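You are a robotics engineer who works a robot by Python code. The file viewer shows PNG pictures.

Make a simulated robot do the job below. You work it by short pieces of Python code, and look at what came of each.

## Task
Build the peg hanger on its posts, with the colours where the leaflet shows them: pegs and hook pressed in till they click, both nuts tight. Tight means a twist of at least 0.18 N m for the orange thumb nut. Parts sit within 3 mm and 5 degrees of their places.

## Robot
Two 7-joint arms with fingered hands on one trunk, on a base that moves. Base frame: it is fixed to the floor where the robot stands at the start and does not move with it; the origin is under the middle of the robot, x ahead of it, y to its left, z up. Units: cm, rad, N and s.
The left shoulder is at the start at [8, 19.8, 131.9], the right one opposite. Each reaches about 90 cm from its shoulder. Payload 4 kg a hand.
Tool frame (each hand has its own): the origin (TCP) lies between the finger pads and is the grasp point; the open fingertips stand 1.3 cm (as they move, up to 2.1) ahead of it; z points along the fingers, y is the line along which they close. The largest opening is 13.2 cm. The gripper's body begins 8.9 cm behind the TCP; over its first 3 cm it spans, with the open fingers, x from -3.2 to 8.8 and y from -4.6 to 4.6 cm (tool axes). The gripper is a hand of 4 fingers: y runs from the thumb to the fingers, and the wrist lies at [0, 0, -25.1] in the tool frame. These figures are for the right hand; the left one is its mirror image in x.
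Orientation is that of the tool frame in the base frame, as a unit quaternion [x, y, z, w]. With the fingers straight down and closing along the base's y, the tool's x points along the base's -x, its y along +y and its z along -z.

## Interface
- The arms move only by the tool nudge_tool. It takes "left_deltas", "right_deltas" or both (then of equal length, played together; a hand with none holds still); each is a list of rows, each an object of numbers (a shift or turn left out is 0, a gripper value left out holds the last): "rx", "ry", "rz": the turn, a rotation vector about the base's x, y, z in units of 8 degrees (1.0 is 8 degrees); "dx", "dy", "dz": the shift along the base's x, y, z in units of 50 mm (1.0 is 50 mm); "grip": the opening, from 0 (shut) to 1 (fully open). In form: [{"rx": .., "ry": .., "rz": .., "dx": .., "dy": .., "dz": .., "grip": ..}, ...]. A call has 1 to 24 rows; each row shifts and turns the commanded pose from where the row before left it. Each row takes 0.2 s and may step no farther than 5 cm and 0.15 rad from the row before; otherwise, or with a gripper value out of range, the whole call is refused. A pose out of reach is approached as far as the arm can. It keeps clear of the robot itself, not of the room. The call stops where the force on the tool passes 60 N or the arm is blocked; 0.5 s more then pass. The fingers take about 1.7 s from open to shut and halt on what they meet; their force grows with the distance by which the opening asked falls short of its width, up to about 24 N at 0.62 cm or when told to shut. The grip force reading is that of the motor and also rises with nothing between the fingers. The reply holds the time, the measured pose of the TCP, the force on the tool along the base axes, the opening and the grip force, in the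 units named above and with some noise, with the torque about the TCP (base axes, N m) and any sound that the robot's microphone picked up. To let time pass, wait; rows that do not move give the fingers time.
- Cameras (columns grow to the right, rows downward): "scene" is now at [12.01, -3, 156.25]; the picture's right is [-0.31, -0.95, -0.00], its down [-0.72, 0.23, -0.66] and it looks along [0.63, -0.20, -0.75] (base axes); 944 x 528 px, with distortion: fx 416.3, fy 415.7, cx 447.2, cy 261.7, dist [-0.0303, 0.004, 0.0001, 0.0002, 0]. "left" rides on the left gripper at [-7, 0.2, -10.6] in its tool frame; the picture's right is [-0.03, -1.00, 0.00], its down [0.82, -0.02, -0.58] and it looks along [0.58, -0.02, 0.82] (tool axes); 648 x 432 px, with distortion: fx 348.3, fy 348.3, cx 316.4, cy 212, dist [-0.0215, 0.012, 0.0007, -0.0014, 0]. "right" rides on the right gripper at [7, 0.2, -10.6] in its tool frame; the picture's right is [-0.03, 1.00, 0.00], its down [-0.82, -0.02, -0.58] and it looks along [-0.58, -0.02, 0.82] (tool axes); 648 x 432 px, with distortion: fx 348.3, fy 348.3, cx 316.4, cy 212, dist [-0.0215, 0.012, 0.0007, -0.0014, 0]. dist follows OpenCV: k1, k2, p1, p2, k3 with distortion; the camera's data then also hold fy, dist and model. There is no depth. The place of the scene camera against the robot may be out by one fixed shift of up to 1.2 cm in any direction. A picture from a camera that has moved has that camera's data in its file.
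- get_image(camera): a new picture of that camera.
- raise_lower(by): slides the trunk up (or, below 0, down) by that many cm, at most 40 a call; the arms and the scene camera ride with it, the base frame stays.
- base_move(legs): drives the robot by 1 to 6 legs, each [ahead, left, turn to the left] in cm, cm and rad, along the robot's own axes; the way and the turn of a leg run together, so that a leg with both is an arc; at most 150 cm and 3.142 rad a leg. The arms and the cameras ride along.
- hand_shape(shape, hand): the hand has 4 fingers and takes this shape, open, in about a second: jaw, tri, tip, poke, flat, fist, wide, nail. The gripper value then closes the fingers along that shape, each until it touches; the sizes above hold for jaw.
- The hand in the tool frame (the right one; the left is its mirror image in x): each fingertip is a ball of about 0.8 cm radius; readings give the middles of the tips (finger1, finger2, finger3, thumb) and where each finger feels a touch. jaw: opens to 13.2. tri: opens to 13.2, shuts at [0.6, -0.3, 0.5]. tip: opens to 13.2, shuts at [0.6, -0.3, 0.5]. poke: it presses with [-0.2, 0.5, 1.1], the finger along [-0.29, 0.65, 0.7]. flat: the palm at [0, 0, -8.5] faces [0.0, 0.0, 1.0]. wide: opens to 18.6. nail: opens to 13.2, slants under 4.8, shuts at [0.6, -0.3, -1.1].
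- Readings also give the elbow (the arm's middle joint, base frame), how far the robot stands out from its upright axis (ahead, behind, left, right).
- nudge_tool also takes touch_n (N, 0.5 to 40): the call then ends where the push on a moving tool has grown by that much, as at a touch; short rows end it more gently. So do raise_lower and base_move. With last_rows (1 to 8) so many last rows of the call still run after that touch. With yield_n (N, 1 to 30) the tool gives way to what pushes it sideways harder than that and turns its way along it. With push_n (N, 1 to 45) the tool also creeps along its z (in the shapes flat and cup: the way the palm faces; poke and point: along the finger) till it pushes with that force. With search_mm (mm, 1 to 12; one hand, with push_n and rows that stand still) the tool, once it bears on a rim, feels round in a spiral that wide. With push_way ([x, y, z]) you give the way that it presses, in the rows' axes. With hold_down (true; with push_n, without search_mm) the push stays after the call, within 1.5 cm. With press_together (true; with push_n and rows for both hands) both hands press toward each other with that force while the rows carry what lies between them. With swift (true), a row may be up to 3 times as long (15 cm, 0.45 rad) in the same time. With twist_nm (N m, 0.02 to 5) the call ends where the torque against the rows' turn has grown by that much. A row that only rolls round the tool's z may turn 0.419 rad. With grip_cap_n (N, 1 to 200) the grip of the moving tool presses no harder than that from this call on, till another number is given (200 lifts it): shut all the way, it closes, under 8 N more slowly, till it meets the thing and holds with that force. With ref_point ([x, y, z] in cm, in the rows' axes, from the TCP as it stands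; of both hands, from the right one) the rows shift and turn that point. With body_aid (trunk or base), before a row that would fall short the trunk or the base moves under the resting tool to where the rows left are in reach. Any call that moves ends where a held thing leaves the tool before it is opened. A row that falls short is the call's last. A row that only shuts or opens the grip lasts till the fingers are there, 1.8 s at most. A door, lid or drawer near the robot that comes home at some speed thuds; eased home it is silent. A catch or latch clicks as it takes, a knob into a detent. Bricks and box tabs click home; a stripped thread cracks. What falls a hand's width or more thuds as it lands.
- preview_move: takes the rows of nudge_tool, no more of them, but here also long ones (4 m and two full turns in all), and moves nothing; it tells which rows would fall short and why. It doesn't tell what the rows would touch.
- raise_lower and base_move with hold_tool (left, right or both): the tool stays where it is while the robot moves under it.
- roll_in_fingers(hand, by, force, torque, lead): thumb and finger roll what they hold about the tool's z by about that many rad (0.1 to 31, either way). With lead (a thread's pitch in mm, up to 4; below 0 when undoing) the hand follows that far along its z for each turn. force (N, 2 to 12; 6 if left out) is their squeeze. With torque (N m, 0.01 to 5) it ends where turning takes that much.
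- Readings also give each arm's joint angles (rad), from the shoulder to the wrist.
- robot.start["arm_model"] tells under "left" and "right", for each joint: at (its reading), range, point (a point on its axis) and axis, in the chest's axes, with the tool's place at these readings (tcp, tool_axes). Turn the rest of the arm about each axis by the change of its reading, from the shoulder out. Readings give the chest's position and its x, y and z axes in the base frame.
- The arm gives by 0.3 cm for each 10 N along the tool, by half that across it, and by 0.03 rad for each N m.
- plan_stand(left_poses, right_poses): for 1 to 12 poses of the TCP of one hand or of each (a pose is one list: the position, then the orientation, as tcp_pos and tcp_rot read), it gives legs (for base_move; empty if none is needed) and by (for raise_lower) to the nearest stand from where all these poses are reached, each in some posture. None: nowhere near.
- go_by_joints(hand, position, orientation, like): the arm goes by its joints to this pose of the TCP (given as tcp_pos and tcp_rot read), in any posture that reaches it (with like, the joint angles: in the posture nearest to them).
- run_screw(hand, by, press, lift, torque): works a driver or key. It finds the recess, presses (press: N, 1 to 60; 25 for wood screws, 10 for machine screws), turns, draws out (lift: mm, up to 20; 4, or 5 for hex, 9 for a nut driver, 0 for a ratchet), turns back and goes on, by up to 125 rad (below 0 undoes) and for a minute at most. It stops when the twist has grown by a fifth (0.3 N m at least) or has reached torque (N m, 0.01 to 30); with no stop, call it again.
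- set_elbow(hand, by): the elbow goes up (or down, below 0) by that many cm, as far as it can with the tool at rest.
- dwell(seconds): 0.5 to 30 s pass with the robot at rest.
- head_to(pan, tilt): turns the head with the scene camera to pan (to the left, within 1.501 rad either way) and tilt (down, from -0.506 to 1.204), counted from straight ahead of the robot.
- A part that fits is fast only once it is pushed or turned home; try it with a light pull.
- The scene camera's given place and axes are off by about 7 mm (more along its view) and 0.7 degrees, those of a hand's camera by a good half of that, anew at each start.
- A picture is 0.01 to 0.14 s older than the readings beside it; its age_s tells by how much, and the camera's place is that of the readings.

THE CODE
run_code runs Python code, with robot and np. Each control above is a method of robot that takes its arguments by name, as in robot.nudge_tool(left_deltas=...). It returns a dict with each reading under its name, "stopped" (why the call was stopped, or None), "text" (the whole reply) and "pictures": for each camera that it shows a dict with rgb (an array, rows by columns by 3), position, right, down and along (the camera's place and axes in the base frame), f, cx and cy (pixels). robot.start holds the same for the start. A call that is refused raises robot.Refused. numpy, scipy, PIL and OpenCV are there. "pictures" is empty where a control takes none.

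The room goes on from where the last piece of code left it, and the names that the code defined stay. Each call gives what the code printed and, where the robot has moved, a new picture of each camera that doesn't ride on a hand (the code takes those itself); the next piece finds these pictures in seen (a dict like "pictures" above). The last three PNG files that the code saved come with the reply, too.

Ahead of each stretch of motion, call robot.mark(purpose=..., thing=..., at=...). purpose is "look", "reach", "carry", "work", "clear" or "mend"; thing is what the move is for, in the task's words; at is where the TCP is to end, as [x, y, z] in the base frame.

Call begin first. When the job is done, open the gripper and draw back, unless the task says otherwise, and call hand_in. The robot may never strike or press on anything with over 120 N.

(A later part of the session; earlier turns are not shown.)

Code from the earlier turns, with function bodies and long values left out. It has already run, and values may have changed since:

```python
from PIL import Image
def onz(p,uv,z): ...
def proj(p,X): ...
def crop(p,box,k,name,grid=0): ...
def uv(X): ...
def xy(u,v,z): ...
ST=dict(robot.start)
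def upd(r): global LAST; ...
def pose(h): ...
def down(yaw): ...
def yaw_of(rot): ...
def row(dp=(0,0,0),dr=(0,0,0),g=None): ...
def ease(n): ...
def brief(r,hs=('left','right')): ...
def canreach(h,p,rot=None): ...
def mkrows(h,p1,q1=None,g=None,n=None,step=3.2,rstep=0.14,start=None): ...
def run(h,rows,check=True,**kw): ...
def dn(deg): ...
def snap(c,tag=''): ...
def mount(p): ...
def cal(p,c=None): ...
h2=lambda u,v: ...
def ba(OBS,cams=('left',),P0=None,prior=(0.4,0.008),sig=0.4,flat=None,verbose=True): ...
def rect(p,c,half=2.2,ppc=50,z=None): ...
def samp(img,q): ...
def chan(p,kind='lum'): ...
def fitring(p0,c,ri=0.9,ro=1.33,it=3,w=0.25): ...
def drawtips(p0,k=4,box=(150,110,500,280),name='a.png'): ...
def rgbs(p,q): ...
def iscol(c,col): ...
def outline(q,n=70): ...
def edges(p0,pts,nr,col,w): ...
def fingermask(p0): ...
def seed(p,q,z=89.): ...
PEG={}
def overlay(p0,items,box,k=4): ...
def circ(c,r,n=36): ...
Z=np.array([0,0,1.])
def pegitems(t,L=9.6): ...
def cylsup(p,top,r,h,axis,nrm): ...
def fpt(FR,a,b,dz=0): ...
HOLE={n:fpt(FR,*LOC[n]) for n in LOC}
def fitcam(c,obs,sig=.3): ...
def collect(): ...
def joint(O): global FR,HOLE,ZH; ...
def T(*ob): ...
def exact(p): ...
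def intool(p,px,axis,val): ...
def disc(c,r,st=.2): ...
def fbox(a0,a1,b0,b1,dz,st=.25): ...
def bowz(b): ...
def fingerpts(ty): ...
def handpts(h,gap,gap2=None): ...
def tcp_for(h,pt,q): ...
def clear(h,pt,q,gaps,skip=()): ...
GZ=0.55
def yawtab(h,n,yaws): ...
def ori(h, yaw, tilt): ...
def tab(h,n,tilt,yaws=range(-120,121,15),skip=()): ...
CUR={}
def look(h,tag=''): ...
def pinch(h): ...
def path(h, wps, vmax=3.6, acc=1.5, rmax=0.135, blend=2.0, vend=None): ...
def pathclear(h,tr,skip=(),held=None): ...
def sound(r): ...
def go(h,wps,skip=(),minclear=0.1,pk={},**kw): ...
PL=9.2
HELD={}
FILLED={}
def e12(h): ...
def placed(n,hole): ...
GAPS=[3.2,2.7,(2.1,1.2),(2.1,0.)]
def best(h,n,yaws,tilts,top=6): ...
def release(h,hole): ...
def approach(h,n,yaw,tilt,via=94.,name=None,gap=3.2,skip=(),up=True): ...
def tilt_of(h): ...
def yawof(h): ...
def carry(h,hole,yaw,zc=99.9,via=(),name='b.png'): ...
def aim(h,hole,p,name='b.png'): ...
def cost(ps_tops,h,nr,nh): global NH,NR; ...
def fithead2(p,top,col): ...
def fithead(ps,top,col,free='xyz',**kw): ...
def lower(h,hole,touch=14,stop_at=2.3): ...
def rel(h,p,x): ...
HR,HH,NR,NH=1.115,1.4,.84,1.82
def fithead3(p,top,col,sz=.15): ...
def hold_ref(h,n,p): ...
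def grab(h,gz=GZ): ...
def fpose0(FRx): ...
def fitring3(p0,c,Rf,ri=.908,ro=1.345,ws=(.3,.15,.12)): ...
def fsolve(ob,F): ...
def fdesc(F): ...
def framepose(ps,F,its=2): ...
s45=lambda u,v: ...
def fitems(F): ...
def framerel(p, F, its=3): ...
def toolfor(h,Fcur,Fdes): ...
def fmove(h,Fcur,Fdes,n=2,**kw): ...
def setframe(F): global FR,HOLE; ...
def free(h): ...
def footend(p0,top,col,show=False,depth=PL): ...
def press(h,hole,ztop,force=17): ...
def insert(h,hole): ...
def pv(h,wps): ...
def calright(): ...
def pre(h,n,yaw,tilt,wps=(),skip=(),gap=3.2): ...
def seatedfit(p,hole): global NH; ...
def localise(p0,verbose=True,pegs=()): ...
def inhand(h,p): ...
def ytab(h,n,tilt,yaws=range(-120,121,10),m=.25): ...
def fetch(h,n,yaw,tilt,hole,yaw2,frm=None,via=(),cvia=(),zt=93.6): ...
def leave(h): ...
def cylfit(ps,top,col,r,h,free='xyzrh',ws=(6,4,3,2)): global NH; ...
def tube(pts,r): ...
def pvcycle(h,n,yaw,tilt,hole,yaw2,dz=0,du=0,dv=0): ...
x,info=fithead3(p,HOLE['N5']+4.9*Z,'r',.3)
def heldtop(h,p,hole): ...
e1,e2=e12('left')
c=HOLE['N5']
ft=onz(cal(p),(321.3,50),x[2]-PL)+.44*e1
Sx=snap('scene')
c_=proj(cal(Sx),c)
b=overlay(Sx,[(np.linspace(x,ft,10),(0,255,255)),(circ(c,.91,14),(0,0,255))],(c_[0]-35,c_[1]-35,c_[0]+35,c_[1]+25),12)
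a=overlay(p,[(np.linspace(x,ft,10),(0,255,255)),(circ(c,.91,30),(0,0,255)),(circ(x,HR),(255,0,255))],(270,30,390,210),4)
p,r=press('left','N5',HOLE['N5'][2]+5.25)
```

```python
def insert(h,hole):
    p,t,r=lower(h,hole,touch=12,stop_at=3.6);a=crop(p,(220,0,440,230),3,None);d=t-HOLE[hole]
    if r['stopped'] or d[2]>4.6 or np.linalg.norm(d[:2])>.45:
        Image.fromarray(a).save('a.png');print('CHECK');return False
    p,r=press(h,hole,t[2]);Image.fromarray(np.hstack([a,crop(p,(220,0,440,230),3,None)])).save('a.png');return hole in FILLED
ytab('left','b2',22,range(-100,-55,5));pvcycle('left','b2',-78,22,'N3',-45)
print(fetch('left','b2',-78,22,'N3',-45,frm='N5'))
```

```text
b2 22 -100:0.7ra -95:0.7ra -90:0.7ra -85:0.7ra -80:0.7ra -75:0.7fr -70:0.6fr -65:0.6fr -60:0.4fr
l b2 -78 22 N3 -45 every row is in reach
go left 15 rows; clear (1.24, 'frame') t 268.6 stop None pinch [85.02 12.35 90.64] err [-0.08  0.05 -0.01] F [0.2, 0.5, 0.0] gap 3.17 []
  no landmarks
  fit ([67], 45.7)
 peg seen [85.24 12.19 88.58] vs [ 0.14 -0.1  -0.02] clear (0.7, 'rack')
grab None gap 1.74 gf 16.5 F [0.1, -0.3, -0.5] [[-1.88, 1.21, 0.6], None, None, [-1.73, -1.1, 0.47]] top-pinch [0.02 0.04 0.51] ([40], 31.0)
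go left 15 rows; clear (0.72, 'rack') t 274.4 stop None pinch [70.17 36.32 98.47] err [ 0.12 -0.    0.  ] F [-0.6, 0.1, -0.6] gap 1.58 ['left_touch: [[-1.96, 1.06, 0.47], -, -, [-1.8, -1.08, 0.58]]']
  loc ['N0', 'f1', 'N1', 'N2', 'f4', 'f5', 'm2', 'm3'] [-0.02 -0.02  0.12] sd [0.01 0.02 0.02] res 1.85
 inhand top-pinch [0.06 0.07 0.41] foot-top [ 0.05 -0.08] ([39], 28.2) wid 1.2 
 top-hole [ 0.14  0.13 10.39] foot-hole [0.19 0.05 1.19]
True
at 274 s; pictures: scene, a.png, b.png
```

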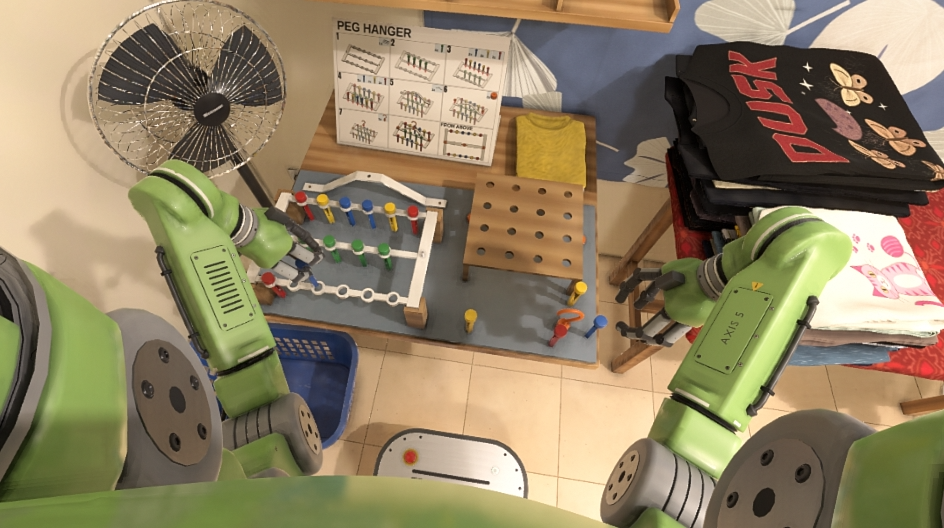

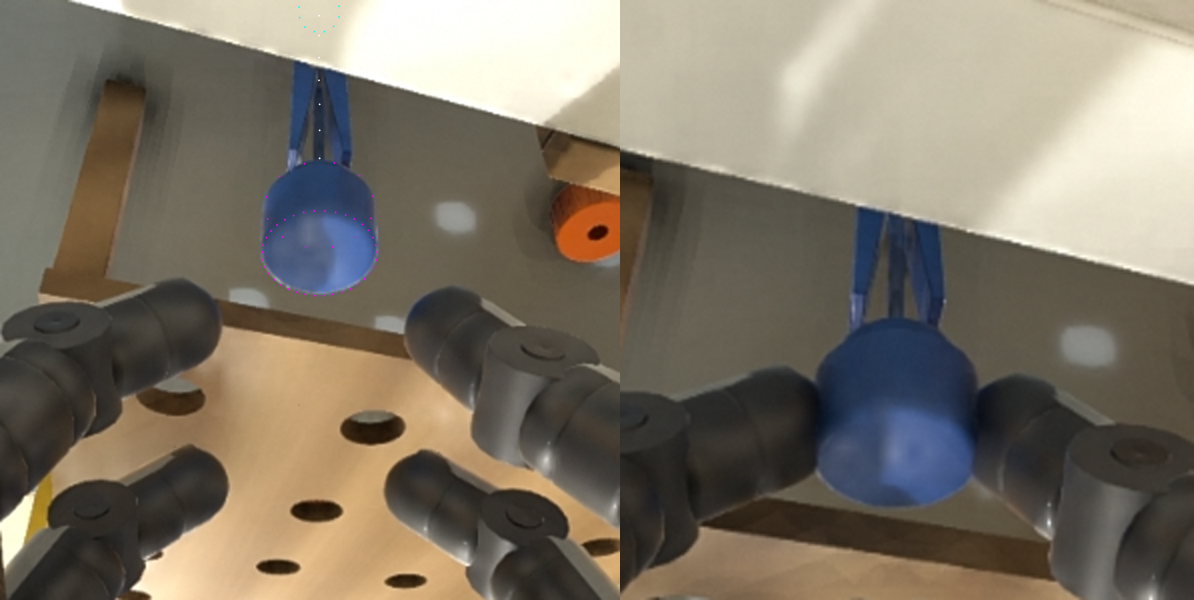

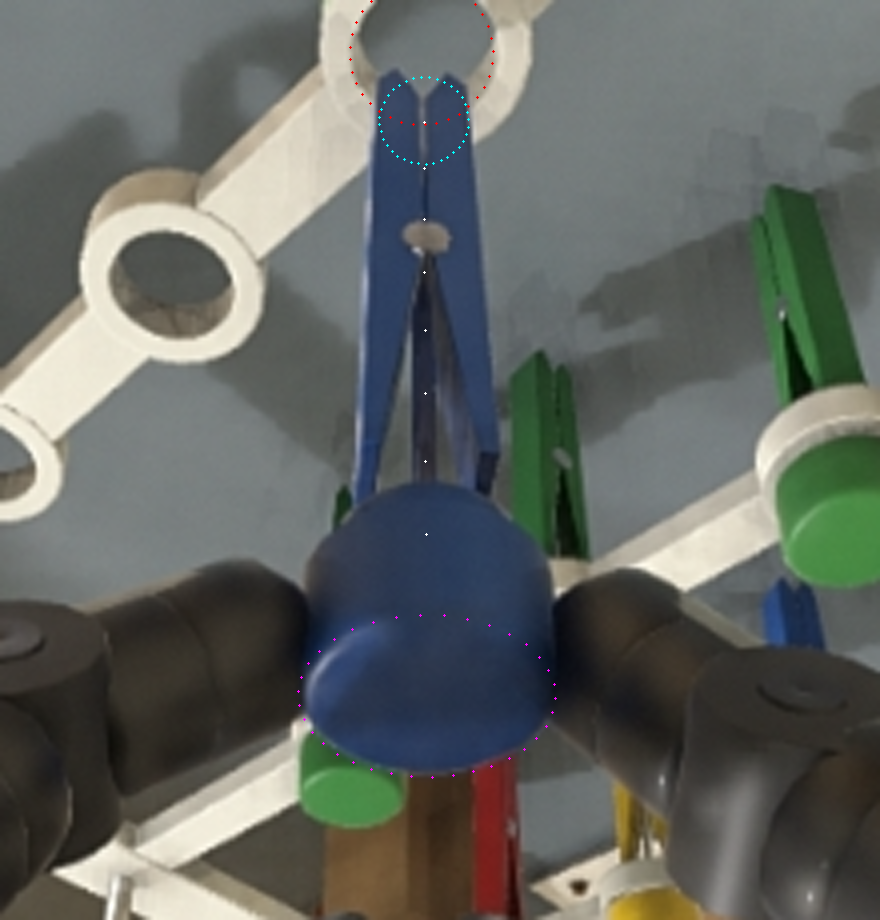

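```python
ok=insert('left','N3');print(ok);Image.open('a.png').save('c.png')
if ok:
    pvcycle('left','y3',-35,15,'N4',-25)
    print(fetch('left','y3',-35,15,'N4',-25,frm='N3'))
```

```text
loc ['f0', 'N3', 'N4', 'm3'] [0.03 0.03 0.03] sd [0.02 0.03 0.04] res 4.05
lower 277.7 None [0.1, 0.0, -0.6] None
  top-hole e1,e2,z [-0.18  0.    3.51] top-pinch [0.03 0.05 0.42] ([41], 33.8)
 over [0.1  0.08 4.8 ] gap 0.01 None [0.7, -0.1, -0.7]
 press 283.7 HEARD snap | stopped in row 7 (left hand): the force  [1.2, -0.4, 2.6] [ 0.08 -0.04  2.13] [[-1.84, 0.77, 0.39], [-1.79, -0.24, 0.45]] gf 24.2
True
l y3 -35 15 N4 -25 every row is in reach
go left 13 rows; clear (1.37, 'frame') t 286.6 stop None pinch [68.36  6.04 90.46] err [-0.1  -0.13 -0.19] F [-0.2, 0.5, 0.1] gap 3.18 []
  no landmarks
  fit ([62], 44.8)
 peg seen [68.36  6.15 88.64] vs [-0.1  -0.02  0.04] clear (4.79, 'frame')
grab None gap 1.78 gf 17.1 F [0.0, -0.1, -0.3] [[-1.84, 1.09, 0.56], None, None, [-1.77, -1.06, 0.4]] top-pinch [0.25 0.07 0.55] ([39], 29.8)
go left 16 rows; clear (4.9, 'frame') t 292.7 stop None pinch [70.07 41.6  98.66] err [-0.06  0.28  0.19] F [0.6, -0.3, -0.1] gap 1.61 ['left_touch: [[-1.82, 1.1, 0.48], -, -, [-1.78, -1.1, 0.46]]']
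  loc ['N0', 'N1', 'N2', 'n3', 'f4', 'N4'] [ 0.06 -0.16 -0.04] sd [0.01 0.03 0.03] res 2.97
 inhand top-pinch [0.25 0.06 0.56] foot-top [0.01 0.  ] ([37], 29.0) wid 1.3 
 top-hole [ 0.2   0.17 10.55] foot-hole [0.21 0.17 1.35]
True
at 293 s; pictures: scene, c.png, a.png, b.png
```

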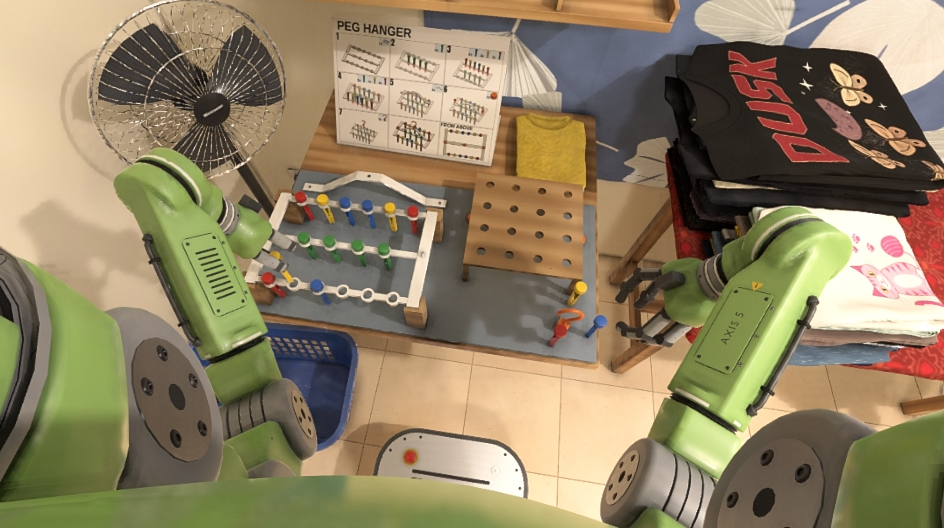

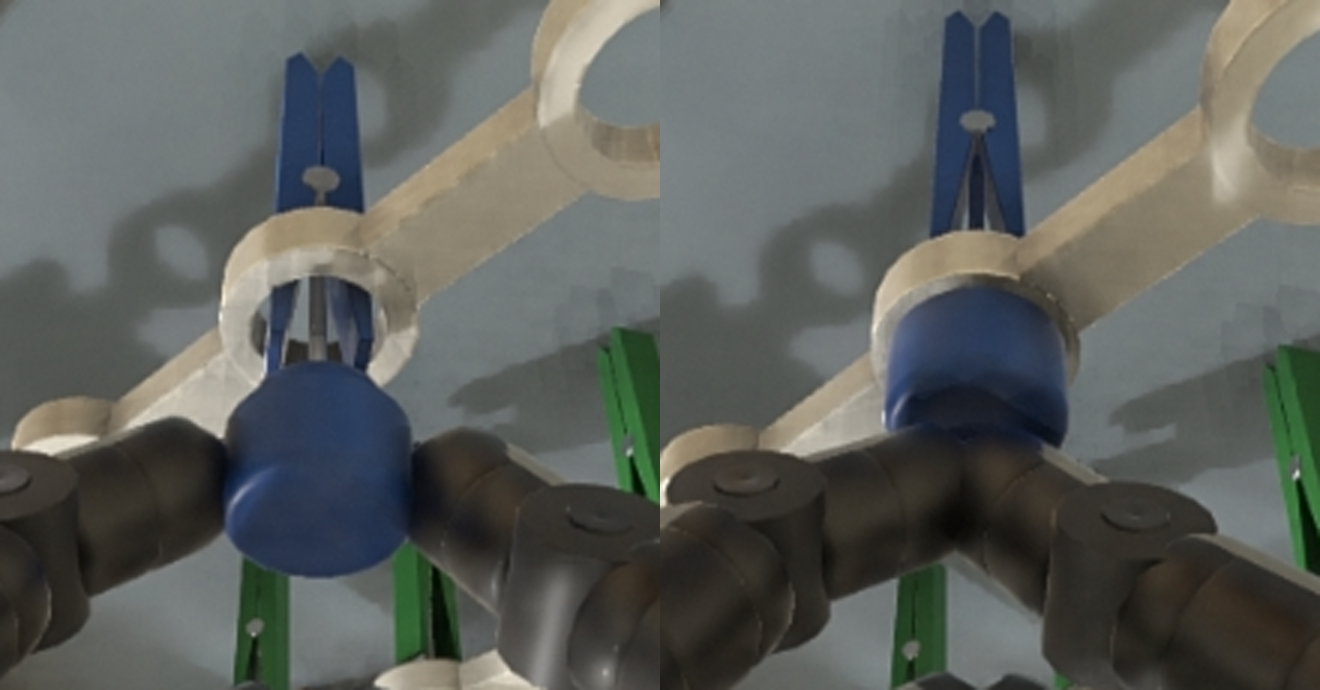

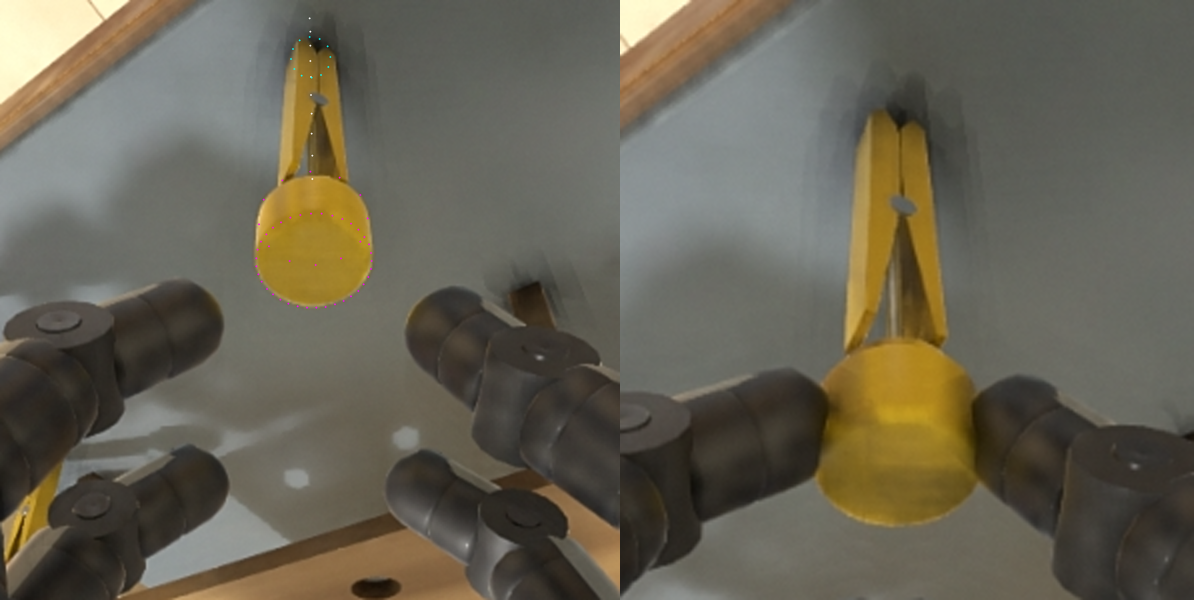

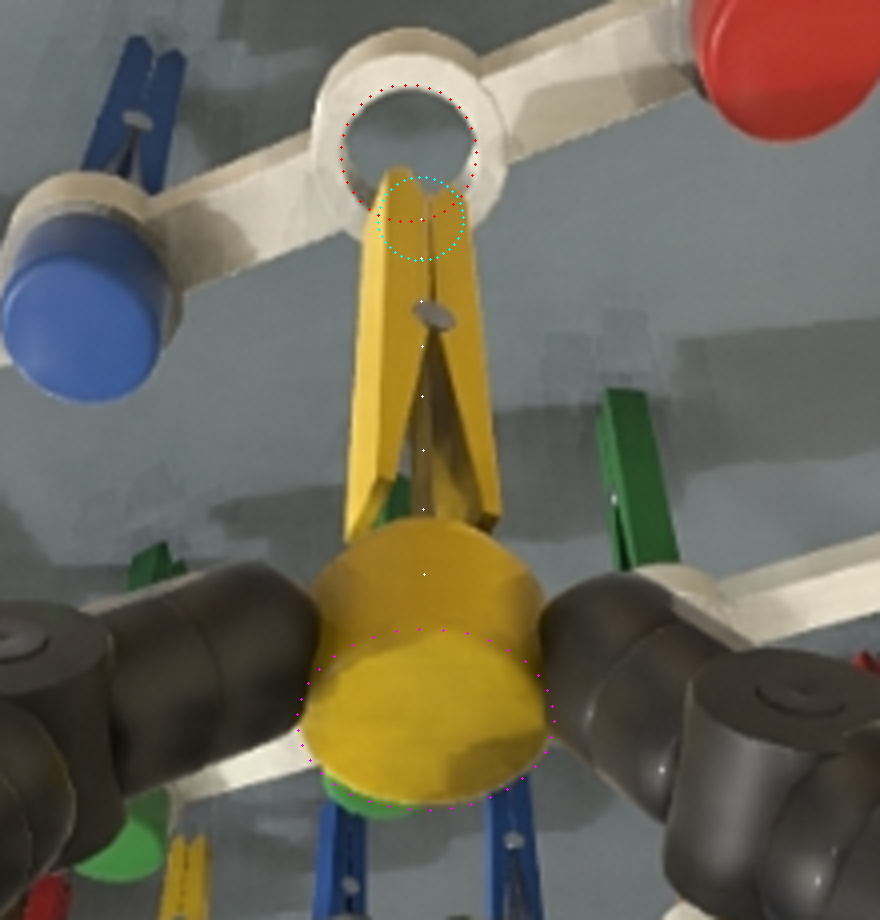

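```python
ok=insert('left','N4');print(ok)
```

```text
loc ['N0', 'N1', 'f2', 'f3'] [-0.03  0.02  0.07] sd [0.01 0.05 0.03] res 1.67
lower 296.0 None [-0.4, 0.1, 6.5] None
  top-hole e1,e2,z [ 0.01 -0.    4.08] top-pinch [0.3  0.03 0.65] ([42], 33.6)
 over [-0.16 -0.02  5.2 ] gap 0.01 None [-0.1, 0.1, 0.5]
 press 303.1 HEARD snap | stopped in row 8 (left hand): the force  [0.9, 0.1, 3.1] [0.01 0.02 2.14] [[-1.8, 0.6, 0.48], [-1.89, -0.48, 0.55]] gf 24.1
True
at 303 s; pictures: scene, a.png
```

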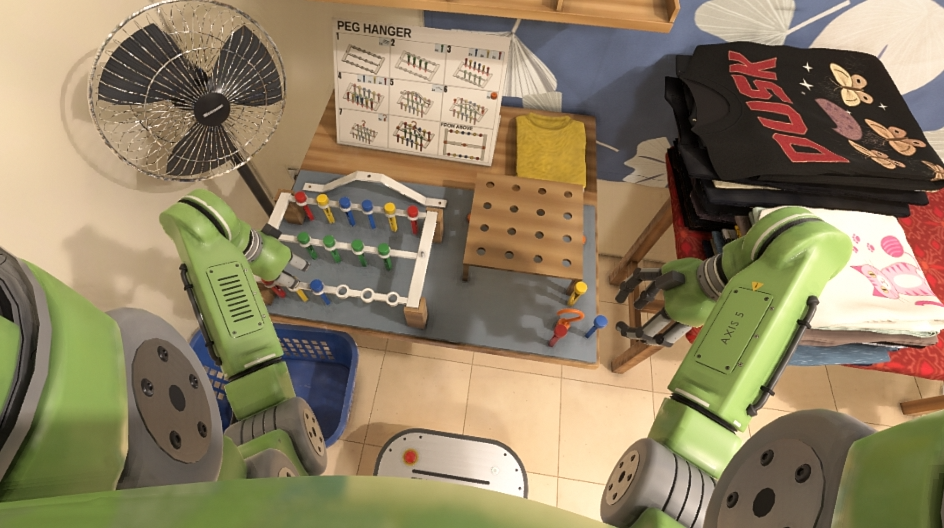

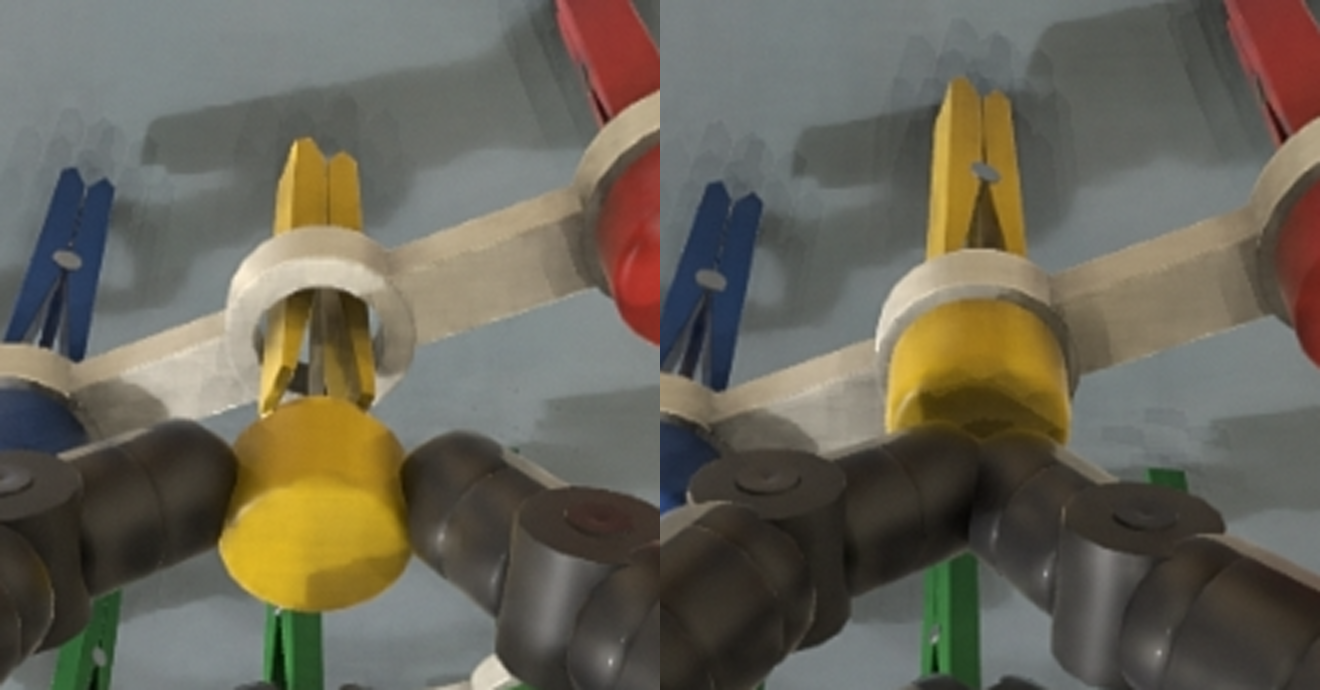

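```python
robot.mark(purpose='clear',thing='yellow peg',at=list(tcp_for('left',xy(85,52,95),ori('left',-15,15))) if False else [float(x) for x in xy(85,52,95)])
w=leave('left');p0=pinch('left')
r=go('left',[w,(np.r_[p0[:2],94.5],),(xy(85,52,95),ori('left',-15,15))],skip=('inN4',))
look('right')
print(uv(pinch('right')),FILLED,PEG)
print(pvcycle('right','b4',-80,5,'N2',20))
import inspect
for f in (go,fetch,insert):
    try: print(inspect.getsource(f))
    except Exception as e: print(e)
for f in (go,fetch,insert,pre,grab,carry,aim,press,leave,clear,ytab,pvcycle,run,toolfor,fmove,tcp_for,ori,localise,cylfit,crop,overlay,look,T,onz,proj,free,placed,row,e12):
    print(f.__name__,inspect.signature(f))
```

```text
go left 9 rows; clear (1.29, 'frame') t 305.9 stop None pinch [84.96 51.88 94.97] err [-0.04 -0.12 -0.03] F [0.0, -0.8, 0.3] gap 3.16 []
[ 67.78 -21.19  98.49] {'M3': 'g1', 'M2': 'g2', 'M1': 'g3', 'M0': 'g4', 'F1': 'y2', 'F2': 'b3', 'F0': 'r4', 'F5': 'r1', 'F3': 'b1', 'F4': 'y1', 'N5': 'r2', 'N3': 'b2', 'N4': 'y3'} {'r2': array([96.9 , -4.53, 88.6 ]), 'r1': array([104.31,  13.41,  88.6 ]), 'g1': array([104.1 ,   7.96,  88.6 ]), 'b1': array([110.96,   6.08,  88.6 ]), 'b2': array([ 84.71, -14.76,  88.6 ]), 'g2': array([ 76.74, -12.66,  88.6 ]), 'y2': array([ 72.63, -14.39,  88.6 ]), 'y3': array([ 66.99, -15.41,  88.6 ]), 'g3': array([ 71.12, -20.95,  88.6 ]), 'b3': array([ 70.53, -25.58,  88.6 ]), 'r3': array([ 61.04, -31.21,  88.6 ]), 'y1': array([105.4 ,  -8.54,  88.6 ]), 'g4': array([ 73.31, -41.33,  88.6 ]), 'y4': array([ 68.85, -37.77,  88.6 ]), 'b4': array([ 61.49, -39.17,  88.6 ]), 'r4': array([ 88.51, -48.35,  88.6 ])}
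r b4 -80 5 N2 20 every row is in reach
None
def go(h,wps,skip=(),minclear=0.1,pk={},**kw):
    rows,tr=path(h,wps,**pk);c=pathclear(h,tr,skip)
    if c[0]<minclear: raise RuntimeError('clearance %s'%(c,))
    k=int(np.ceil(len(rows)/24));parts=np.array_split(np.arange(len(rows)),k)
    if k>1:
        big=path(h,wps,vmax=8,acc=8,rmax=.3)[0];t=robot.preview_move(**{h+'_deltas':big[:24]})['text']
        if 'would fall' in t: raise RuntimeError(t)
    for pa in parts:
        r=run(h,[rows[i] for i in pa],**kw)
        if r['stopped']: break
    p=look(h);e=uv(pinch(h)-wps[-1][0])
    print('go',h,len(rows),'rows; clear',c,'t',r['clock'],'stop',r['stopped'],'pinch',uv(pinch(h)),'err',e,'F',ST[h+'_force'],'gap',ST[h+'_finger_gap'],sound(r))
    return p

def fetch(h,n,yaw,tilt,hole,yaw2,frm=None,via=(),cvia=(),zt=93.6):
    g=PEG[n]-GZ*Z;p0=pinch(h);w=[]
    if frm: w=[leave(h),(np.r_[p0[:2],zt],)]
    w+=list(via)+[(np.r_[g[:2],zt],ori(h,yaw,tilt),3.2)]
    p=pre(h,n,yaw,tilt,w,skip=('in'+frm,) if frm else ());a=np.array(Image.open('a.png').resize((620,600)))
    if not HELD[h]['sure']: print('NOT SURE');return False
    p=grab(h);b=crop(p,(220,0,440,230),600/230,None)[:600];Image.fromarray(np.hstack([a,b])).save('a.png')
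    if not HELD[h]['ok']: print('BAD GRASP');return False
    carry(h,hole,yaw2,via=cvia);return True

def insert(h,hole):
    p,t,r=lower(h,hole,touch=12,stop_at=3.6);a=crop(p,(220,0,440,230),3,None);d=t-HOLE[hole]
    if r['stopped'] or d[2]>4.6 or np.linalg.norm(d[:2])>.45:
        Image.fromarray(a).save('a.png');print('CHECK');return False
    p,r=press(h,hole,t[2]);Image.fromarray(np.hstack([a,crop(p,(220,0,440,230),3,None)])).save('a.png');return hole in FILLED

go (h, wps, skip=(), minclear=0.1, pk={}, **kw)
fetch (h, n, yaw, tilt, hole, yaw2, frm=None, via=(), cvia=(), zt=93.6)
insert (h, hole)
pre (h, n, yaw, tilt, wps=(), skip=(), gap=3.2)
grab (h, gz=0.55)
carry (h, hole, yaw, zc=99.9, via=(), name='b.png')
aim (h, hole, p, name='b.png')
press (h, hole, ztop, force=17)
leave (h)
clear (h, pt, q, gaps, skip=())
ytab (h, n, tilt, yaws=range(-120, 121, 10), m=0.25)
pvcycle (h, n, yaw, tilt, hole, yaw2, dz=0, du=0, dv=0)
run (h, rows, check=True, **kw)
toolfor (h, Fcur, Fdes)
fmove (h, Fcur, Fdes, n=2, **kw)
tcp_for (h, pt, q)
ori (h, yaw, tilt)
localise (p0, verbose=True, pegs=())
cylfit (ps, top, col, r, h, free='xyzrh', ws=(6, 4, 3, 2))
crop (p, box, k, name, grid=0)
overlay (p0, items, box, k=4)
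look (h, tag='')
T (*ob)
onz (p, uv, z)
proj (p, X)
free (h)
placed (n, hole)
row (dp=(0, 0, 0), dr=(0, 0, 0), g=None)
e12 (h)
at 306 s; pictures: scene
```

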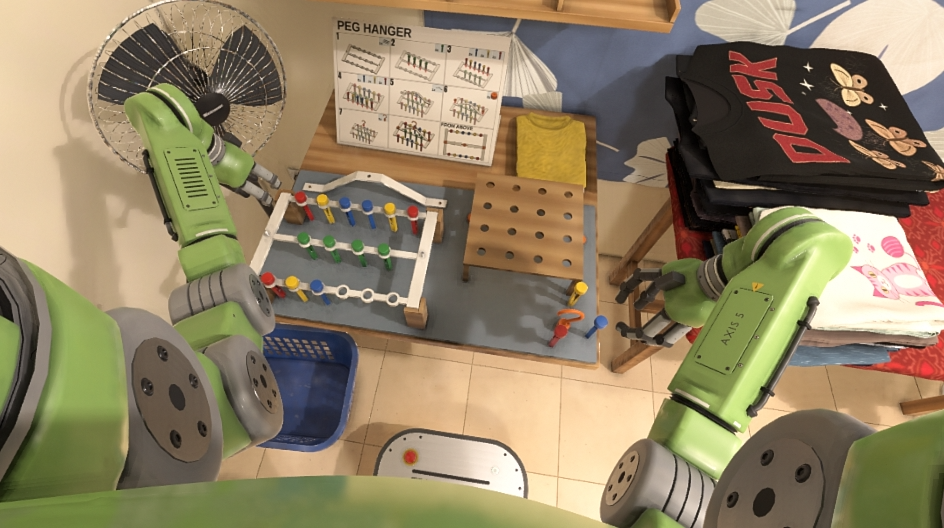

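```python
print(ytab('right','y4',23));print(ytab('right','b4',5));print(ytab('right','r3',5,range(-180,181,10)))
pvcycle('right','y4',15,23,'N1',35);pvcycle('right','r3',135,3,'N0',70)
```

```text
y4 23 -20:0.4ra -10:0.8ra 0:0.8ra 10:0.8ra 20:0.8ra 30:0.7ra 40:0.3ra
None
b4 5 -120:2.2ho -110:2.5ho -100:2.5ho -90:2.2ho -80:1.9ho -70:1.5ho -60:1.2ho -50:0.8ho -40:0.4ho 10:0.3ho
None
r3 5 -180:2.1ho -170:1.5ho -160:0.9ho -150:0.3ho 110:0.3ho 120:0.8ho 130:1.2ho 140:1.6ho 150:2.0ho 160:2.3ho 170:2.6ho 180:2.1ho
None
r y4 15 23 N1 35 every row is in reach
r r3 135 3 N0 70 right hand would fall short: row 2 (row 2: the arm would meet the robot's body; short by 5.7 cm and 0.471 rad; another p
at 306 s; pictures: scene
```

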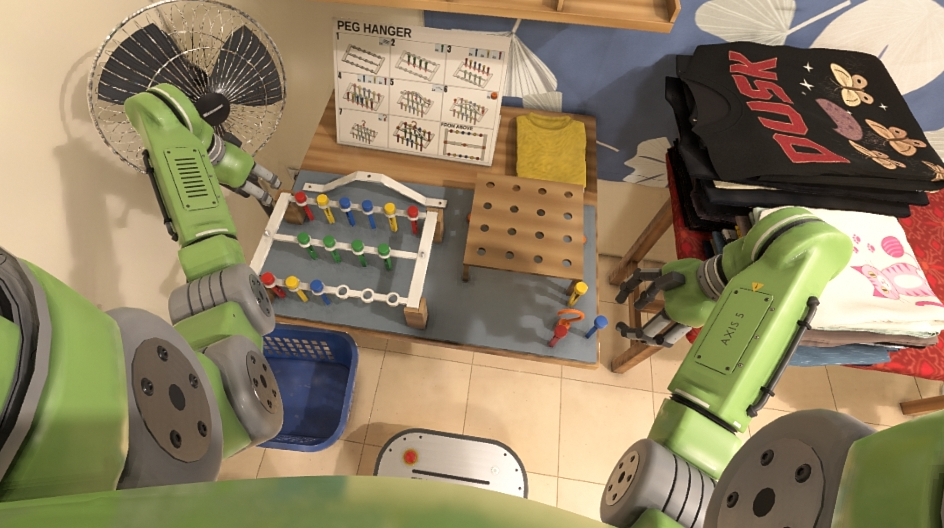

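```python
print(ST['right_joints'] if 'right_joints' in ST else [k for k in ST])
for yaw,tilt in [(120,0),(130,0),(120,5),(130,5),(115,10),(125,10),(-180,5),(-170,5)]:
    print(clear('right',PEG['r3']-GZ*Z,ori('right',yaw,tilt),GAPS,skip=('r3',)),end=' ');pvcycle('right','r3',yaw,tilt,'N0',70)
for t in (10,20,30,35): ytab('right','r3',t,range(-180,181,10))
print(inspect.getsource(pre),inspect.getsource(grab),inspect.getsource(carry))
```

```text
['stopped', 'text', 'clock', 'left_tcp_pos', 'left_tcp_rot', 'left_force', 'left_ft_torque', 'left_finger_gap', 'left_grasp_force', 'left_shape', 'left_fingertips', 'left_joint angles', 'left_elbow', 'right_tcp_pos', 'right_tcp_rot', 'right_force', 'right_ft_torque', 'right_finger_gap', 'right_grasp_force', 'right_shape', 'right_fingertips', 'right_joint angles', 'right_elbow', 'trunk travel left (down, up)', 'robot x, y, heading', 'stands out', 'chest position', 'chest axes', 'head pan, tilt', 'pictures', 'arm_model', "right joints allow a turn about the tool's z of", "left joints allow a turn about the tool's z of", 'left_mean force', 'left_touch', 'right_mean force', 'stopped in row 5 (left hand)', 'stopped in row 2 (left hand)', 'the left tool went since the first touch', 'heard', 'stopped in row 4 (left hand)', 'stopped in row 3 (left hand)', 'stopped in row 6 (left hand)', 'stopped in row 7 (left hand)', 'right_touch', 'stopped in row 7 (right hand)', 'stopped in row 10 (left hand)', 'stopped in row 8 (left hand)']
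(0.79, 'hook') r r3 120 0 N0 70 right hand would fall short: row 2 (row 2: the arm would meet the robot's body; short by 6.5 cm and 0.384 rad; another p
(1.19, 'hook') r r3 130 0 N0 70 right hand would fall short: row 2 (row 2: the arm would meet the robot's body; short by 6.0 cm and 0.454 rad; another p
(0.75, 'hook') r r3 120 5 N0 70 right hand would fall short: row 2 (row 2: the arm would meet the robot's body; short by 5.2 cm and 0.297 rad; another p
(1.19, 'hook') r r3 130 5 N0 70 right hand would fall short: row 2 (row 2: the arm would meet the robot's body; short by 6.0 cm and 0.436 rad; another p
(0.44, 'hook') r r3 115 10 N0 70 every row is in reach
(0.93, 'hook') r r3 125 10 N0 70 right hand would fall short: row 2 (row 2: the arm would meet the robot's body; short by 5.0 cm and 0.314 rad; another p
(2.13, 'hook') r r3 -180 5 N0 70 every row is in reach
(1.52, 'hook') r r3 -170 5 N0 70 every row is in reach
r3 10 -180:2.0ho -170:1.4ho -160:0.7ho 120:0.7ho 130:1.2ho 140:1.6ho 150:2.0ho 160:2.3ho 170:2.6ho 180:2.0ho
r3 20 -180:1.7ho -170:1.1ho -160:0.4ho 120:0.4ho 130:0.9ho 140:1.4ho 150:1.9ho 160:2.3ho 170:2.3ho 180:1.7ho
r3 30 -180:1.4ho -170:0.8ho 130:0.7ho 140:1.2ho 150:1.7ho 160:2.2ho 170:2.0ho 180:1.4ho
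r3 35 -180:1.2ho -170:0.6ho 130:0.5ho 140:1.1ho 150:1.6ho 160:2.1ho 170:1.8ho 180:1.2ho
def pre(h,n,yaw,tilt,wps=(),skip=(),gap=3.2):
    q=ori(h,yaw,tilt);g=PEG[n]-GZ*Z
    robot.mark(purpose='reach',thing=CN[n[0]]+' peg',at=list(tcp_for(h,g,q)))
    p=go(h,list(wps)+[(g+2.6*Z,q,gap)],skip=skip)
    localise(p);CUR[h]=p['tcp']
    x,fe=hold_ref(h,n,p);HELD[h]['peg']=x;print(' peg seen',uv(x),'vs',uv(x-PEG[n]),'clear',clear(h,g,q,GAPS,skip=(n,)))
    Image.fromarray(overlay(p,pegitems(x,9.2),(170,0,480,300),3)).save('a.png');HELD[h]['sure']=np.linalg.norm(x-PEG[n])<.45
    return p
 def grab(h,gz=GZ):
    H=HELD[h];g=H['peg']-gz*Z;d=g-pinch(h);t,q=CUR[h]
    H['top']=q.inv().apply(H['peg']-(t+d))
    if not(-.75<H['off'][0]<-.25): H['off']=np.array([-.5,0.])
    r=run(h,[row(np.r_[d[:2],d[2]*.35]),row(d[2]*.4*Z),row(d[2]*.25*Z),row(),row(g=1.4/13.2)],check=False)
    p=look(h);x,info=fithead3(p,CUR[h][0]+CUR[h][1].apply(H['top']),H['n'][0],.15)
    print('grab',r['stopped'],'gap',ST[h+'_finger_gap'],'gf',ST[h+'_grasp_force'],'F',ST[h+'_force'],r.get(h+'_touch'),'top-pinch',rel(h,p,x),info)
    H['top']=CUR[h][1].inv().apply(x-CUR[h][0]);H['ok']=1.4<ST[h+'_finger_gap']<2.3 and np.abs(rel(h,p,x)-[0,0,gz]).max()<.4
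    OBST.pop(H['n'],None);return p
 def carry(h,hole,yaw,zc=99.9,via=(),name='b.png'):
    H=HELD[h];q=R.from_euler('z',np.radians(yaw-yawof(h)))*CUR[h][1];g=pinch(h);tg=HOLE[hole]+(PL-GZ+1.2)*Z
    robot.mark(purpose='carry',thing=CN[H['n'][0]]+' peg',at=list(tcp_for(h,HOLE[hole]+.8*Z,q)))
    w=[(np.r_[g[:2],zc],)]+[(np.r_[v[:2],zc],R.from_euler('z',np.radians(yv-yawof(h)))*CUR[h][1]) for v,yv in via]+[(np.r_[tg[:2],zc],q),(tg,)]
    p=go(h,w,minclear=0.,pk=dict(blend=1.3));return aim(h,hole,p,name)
at 306 s; pictures: scene
```

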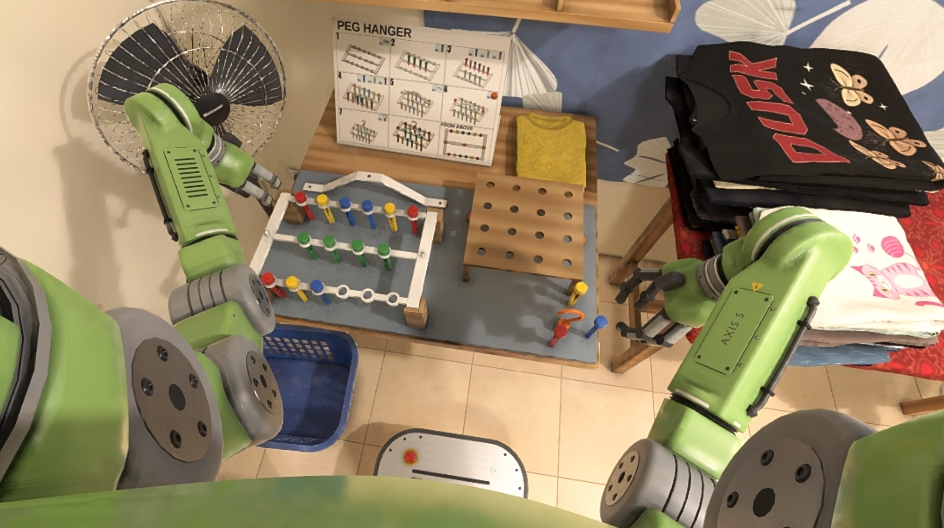

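```python
print(ST['right_joint angles'],uv(np.array(ST['right_elbow'])),ST["right joints allow a turn about the tool's z of"])
print([ (j['range']) for j in robot.start['arm_model']['right']['joints']] if 'joints' in robot.start['arm_model']['right'] else robot.start['arm_model']['right'].keys())
for yaw in (140,150,160,170,180):
  for tilt in (5,15,22):
    print(clear('right',PEG['r3']-GZ*Z,ori('right',yaw,tilt),GAPS,skip=('r3',)),end=' ');pvcycle('right','r3',yaw,tilt,'N0',70)
```

```text
[0.463, -0.709, 1.379, 1.251, 2.262, 2.798, -1.529] [ 40.56 -14.84 116.08] [4.538, 0.0]
dict_keys(['at', 'range', 'point', 'axis', 'slides', 'tcp', 'tool_axes'])
(1.61, 'hook') r r3 140 5 N0 70 right hand would fall short: row 2 (row 2: the arm would meet the robot's body; short by 5.2 cm and 0.471 rad; another p
(1.56, 'hook') r r3 140 15 N0 70 right hand would fall short: row 2 (row 2: the arm would meet the robot's body; short by 4.3 cm and 0.384 rad; another p
(1.39, 'hook') r r3 140 22 N0 70 right hand would fall short: row 4 (row 4: joint 3, 6 at its end (1 is at the shoulder); short by 1.9 cm and 0.0 rad; an
(1.96, 'hook') r r3 150 5 N0 70 right hand would fall short: row 2 (row 2: the arm would meet the robot's body; short by 5.7 cm and 0.628 rad; another p
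(1.94, 'hook') r r3 150 15 N0 70 right hand would fall short: row 4 (row 4: joint 3, 6 at its end (1 is at the shoulder); short by 0.7 cm and 0.0 rad; an
(1.91, 'hook') r r3 150 22 N0 70 right hand would fall short: row 4, 5 (row 4: joint 3, 6 at its end (1 is at the shoulder); short by 2.9 cm and 0.0 rad;
(2.28, 'hook') r r3 160 5 N0 70 every row is in reach
(2.28, 'hook') r r3 160 15 N0 70 right hand would fall short: row 4, 5 (row 4: joint 3, 6 at its end (1 is at the shoulder); short by 1.2 cm and 0.0 rad;
(2.27, 'hook') r r3 160 22 N0 70 right hand would fall short: row 4, 5 (row 4: joint 3, 6 at its end (1 is at the shoulder); short by 3.4 cm and 0.0 rad;
(2.59, 'hook') r r3 170 5 N0 70 every row is in reach
(2.45, 'hook') r r3 170 15 N0 70 right hand would fall short: row 4, 5 (row 4: joint 3, 6 at its end (1 is at the shoulder); short by 1.7 cm and 0.0 rad;
(2.26, 'hook') r r3 170 22 N0 70 right hand would fall short: row 4, 5 (row 4: joint 3, 6 at its end (1 is at the shoulder); short by 3.9 cm and 0.0 rad;
(2.13, 'hook') r r3 180 5 N0 70 every row is in reach
(1.84, 'hook') r r3 180 15 N0 70 right hand would fall short: row 4, 5 (row 4: joint 3, 6 at its end (1 is at the shoulder); short by 1.8 cm and 0.0 rad;
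(1.65, 'hook') r r3 180 22 N0 70 right hand would fall short: row 4, 5 (row 4: joint 3, 6 at its end (1 is at the shoulder); short by 4.0 cm and 0.0 rad;
at 306 s; pictures: scene
```

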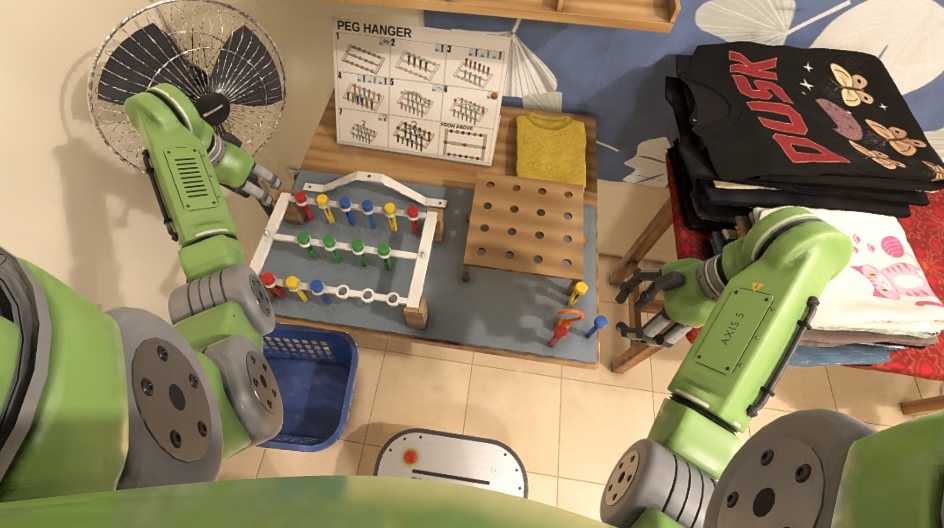

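```python
pvcycle('right','r3',166,4,'N0',70)
ok=fetch('right','r3',166,4,'N0',70);print(ok)
```

```text
r r3 166 4 N0 70 right hand would fall short: row 2 (row 2: the arm would meet the robot's body; short by 5.7 cm and 0.82 rad; another po
go right 13 rows; clear (1.62, 'r3') t 307.6 stop stopped in row 7 (right hand): the arm was blocked (arm near the robot's body); the commanded pose is now the measured one pinch [ 67.82 -16.71  96.05] err [ 0.11 -6.01  5.4 ] F [0.0, -0.7, -0.4] gap 3.13 ["stopped in row 7 (right hand): the arm was blocked (arm near the robot's body); the commanded pose is now the measured one"]
  no landmarks
  fit ([47], 38.0)
 peg seen [ 67.76 -10.8   88.37] vs [ 0.05 -0.1  -0.23] clear (2.47, 'hook')
Traceback (most recent call last):
  File "code100", line 2, in <module>
    ok=fetch('right','r3',166,4,'N0',70);print(ok)
  File "code73", line 8, in fetch
    p=grab(h);b=crop(p,(220,0,440,230),600/230,None)[:600];Image.fromarray(np.hstack([a,b])).save('a.png')
  File "code44", line 37, in grab
    r=run(h,[row(np.r_[d[:2],d[2]*.35]),row(d[2]*.4*Z),row(d[2]*.25*Z),row(),row(g=1.4/13.2)],check=False)
  File "code12", line 14, in run
    r=upd(robot.nudge_tool(**{h+'_deltas':rows},**kw))
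          ~~~~~~~~~~~~~~~~^^^^^^^^^^^^^^^^^^^^^^^^^^^
Refused: row 1 steps farther than a row can; nothing moved
at 308 s; pictures: scene, a.png
```

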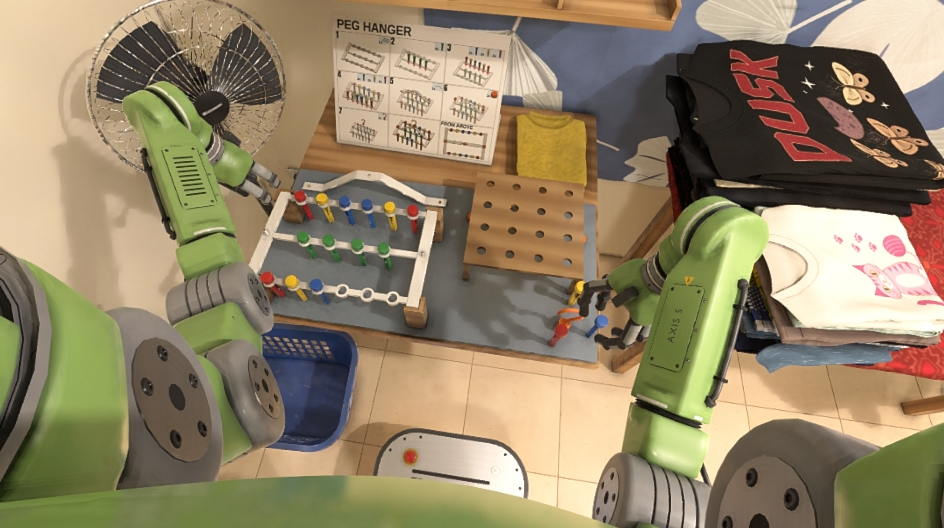

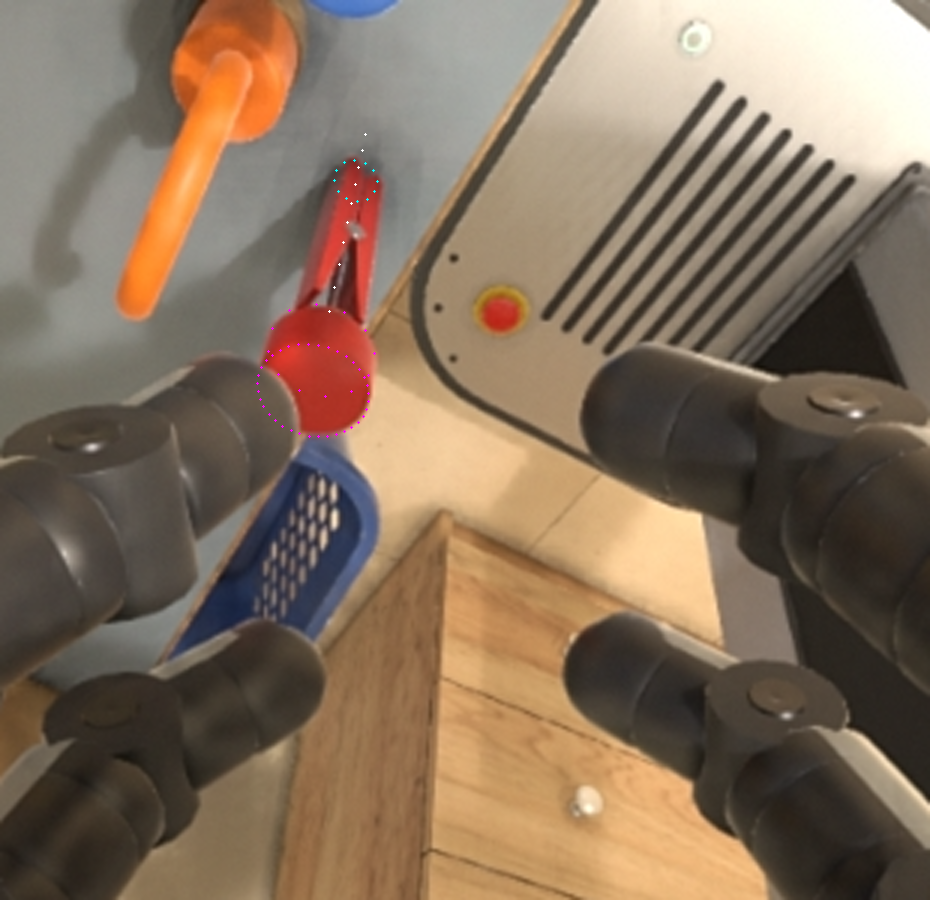

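```python
_go=go
def go(h,wps,skip=(),minclear=0.1,pk={},**kw):
    p=_go(h,wps,skip=skip,minclear=minclear,pk=pk,**kw)
    if LAST['stopped'] and not kw: raise RuntimeError('stopped: '+LAST['stopped'])
    return p
print(LAST['text'][:1500])
m=robot.start['arm_model']['right'];print(np.round(m['range'],2).tolist())
print(yawof('right'),uv(np.array(ST['right_elbow'])))
for yaw,tilt in [(125,10),(130,5),(140,5),(150,5),(166,4)]: pvcycle('right','r3',yaw,tilt,'N0',70)
pvcycle('right','b4',-80,5,'N2',20);pvcycle('right','y4',15,23,'N1',35)
g=PEG['r3']-GZ*Z;q=ori('right',140,8);t0,q0=CUR['right'];print(robot.preview_move(right_deltas=[row(tcp_for('right',g+5*Z,q)-t0,(q*q0.inv()).as_rotvec()),row(-5*Z)])['text'])
```

```text
clock: 307.6
left_tcp_pos: [98.12, 21.97, 95.86]
left_tcp_rot: [0.95, -0.282, 0.127, 0.041]
left_force: [0.7, -0.2, 0.3]
left_ft_torque: [0.0, -0.02, 0.03]
left_finger_gap: 3.16
left_grasp_force: 0.1
left_shape: tri
left_fingertips: [[-1.77, 2.5, 0.53], [1.79, 2.43, 0.57], [1.86, -2.41, 0.52], [-1.66, -2.41, 0.44]]
left_joint angles: [0.593, 0.276, 0.545, 1.061, 2.628, 2.101, 0.047]
left_elbow: [63.56, 17.59, 114.39]
right_tcp_pos: [58.8, -35.37, 96.95]
right_tcp_rot: [0.779, -0.616, -0.076, -0.089]
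right_force: [0.0, -0.7, -0.4]
right_ft_torque: [-0.01, 0.02, -0.01]
right_finger_gap: 3.13
right_grasp_force: 0.2
right_shape: tri
right_fingertips: [[1.76, 2.37, 0.5], [-1.76, 2.4, 0.53], [-1.84, -2.37, 0.54], [1.8, -2.46, 0.5]]
right_joint angles: [0.227, -0.71, 1.281, 1.353, 2.135, 2.789, -1.922]
right_elbow: [33.31, -25.59, 114.41]
right joints allow a turn about the tool's z of: [4.887, 0.0]
trunk travel left (down, up): [-80.3, 3.7]
robot x, y, heading: [31.29, -3.64, -0.321]
stands out: [59.4, 27.5, 53.1, 32.4]
chest position: [31.28, -3.79, 139.21]
chest axes: [[0.9491, -0.3149, -0.0019], [0.3149, 0.9491, -0.0006], [0.002, -0.0001, 1.0]]
head pan, tilt: [0.15, 1.08]
stops so far: 1
stopped in row 7 (right hand): the arm was blocked (arm near the robot's body); the commanded pose is now the measured one
[[-1.87, 1.87], [-1.15, 2.16], [-0.45, 1.66], [0.03, 2.57], [-2.86, 2.86], [-2.86, 2.86], [-3.0, 3.0]]
121.79145393816147 [ 39.61 -13.97 114.41]
r r3 125 10 N0 70 every row is in reach
r r3 130 5 N0 70 every row is in reach
r r3 140 5 N0 70 every row is in reach
r r3 150 5 N0 70 every row is in reach
r r3 166 4 N0 70 every row is in reach
r b4 -80 5 N2 20 right hand would fall short: row 2, 3, 4, 5, 6 (row 2: joint 3, 7 at its end (1 is at the shoulder); short by 2.9 cm and
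r y4 15 23 N1 35 every row is in reach
every row is in reach
right fingertips at the last pose, as now bent (base frame): [[59.0, -32.5, 88.1], [57.1, -29.4, 88.6], [61.2, -26.9, 88.6], [63.1, -29.9, 88.1]]
at 308 s; pictures: scene
```

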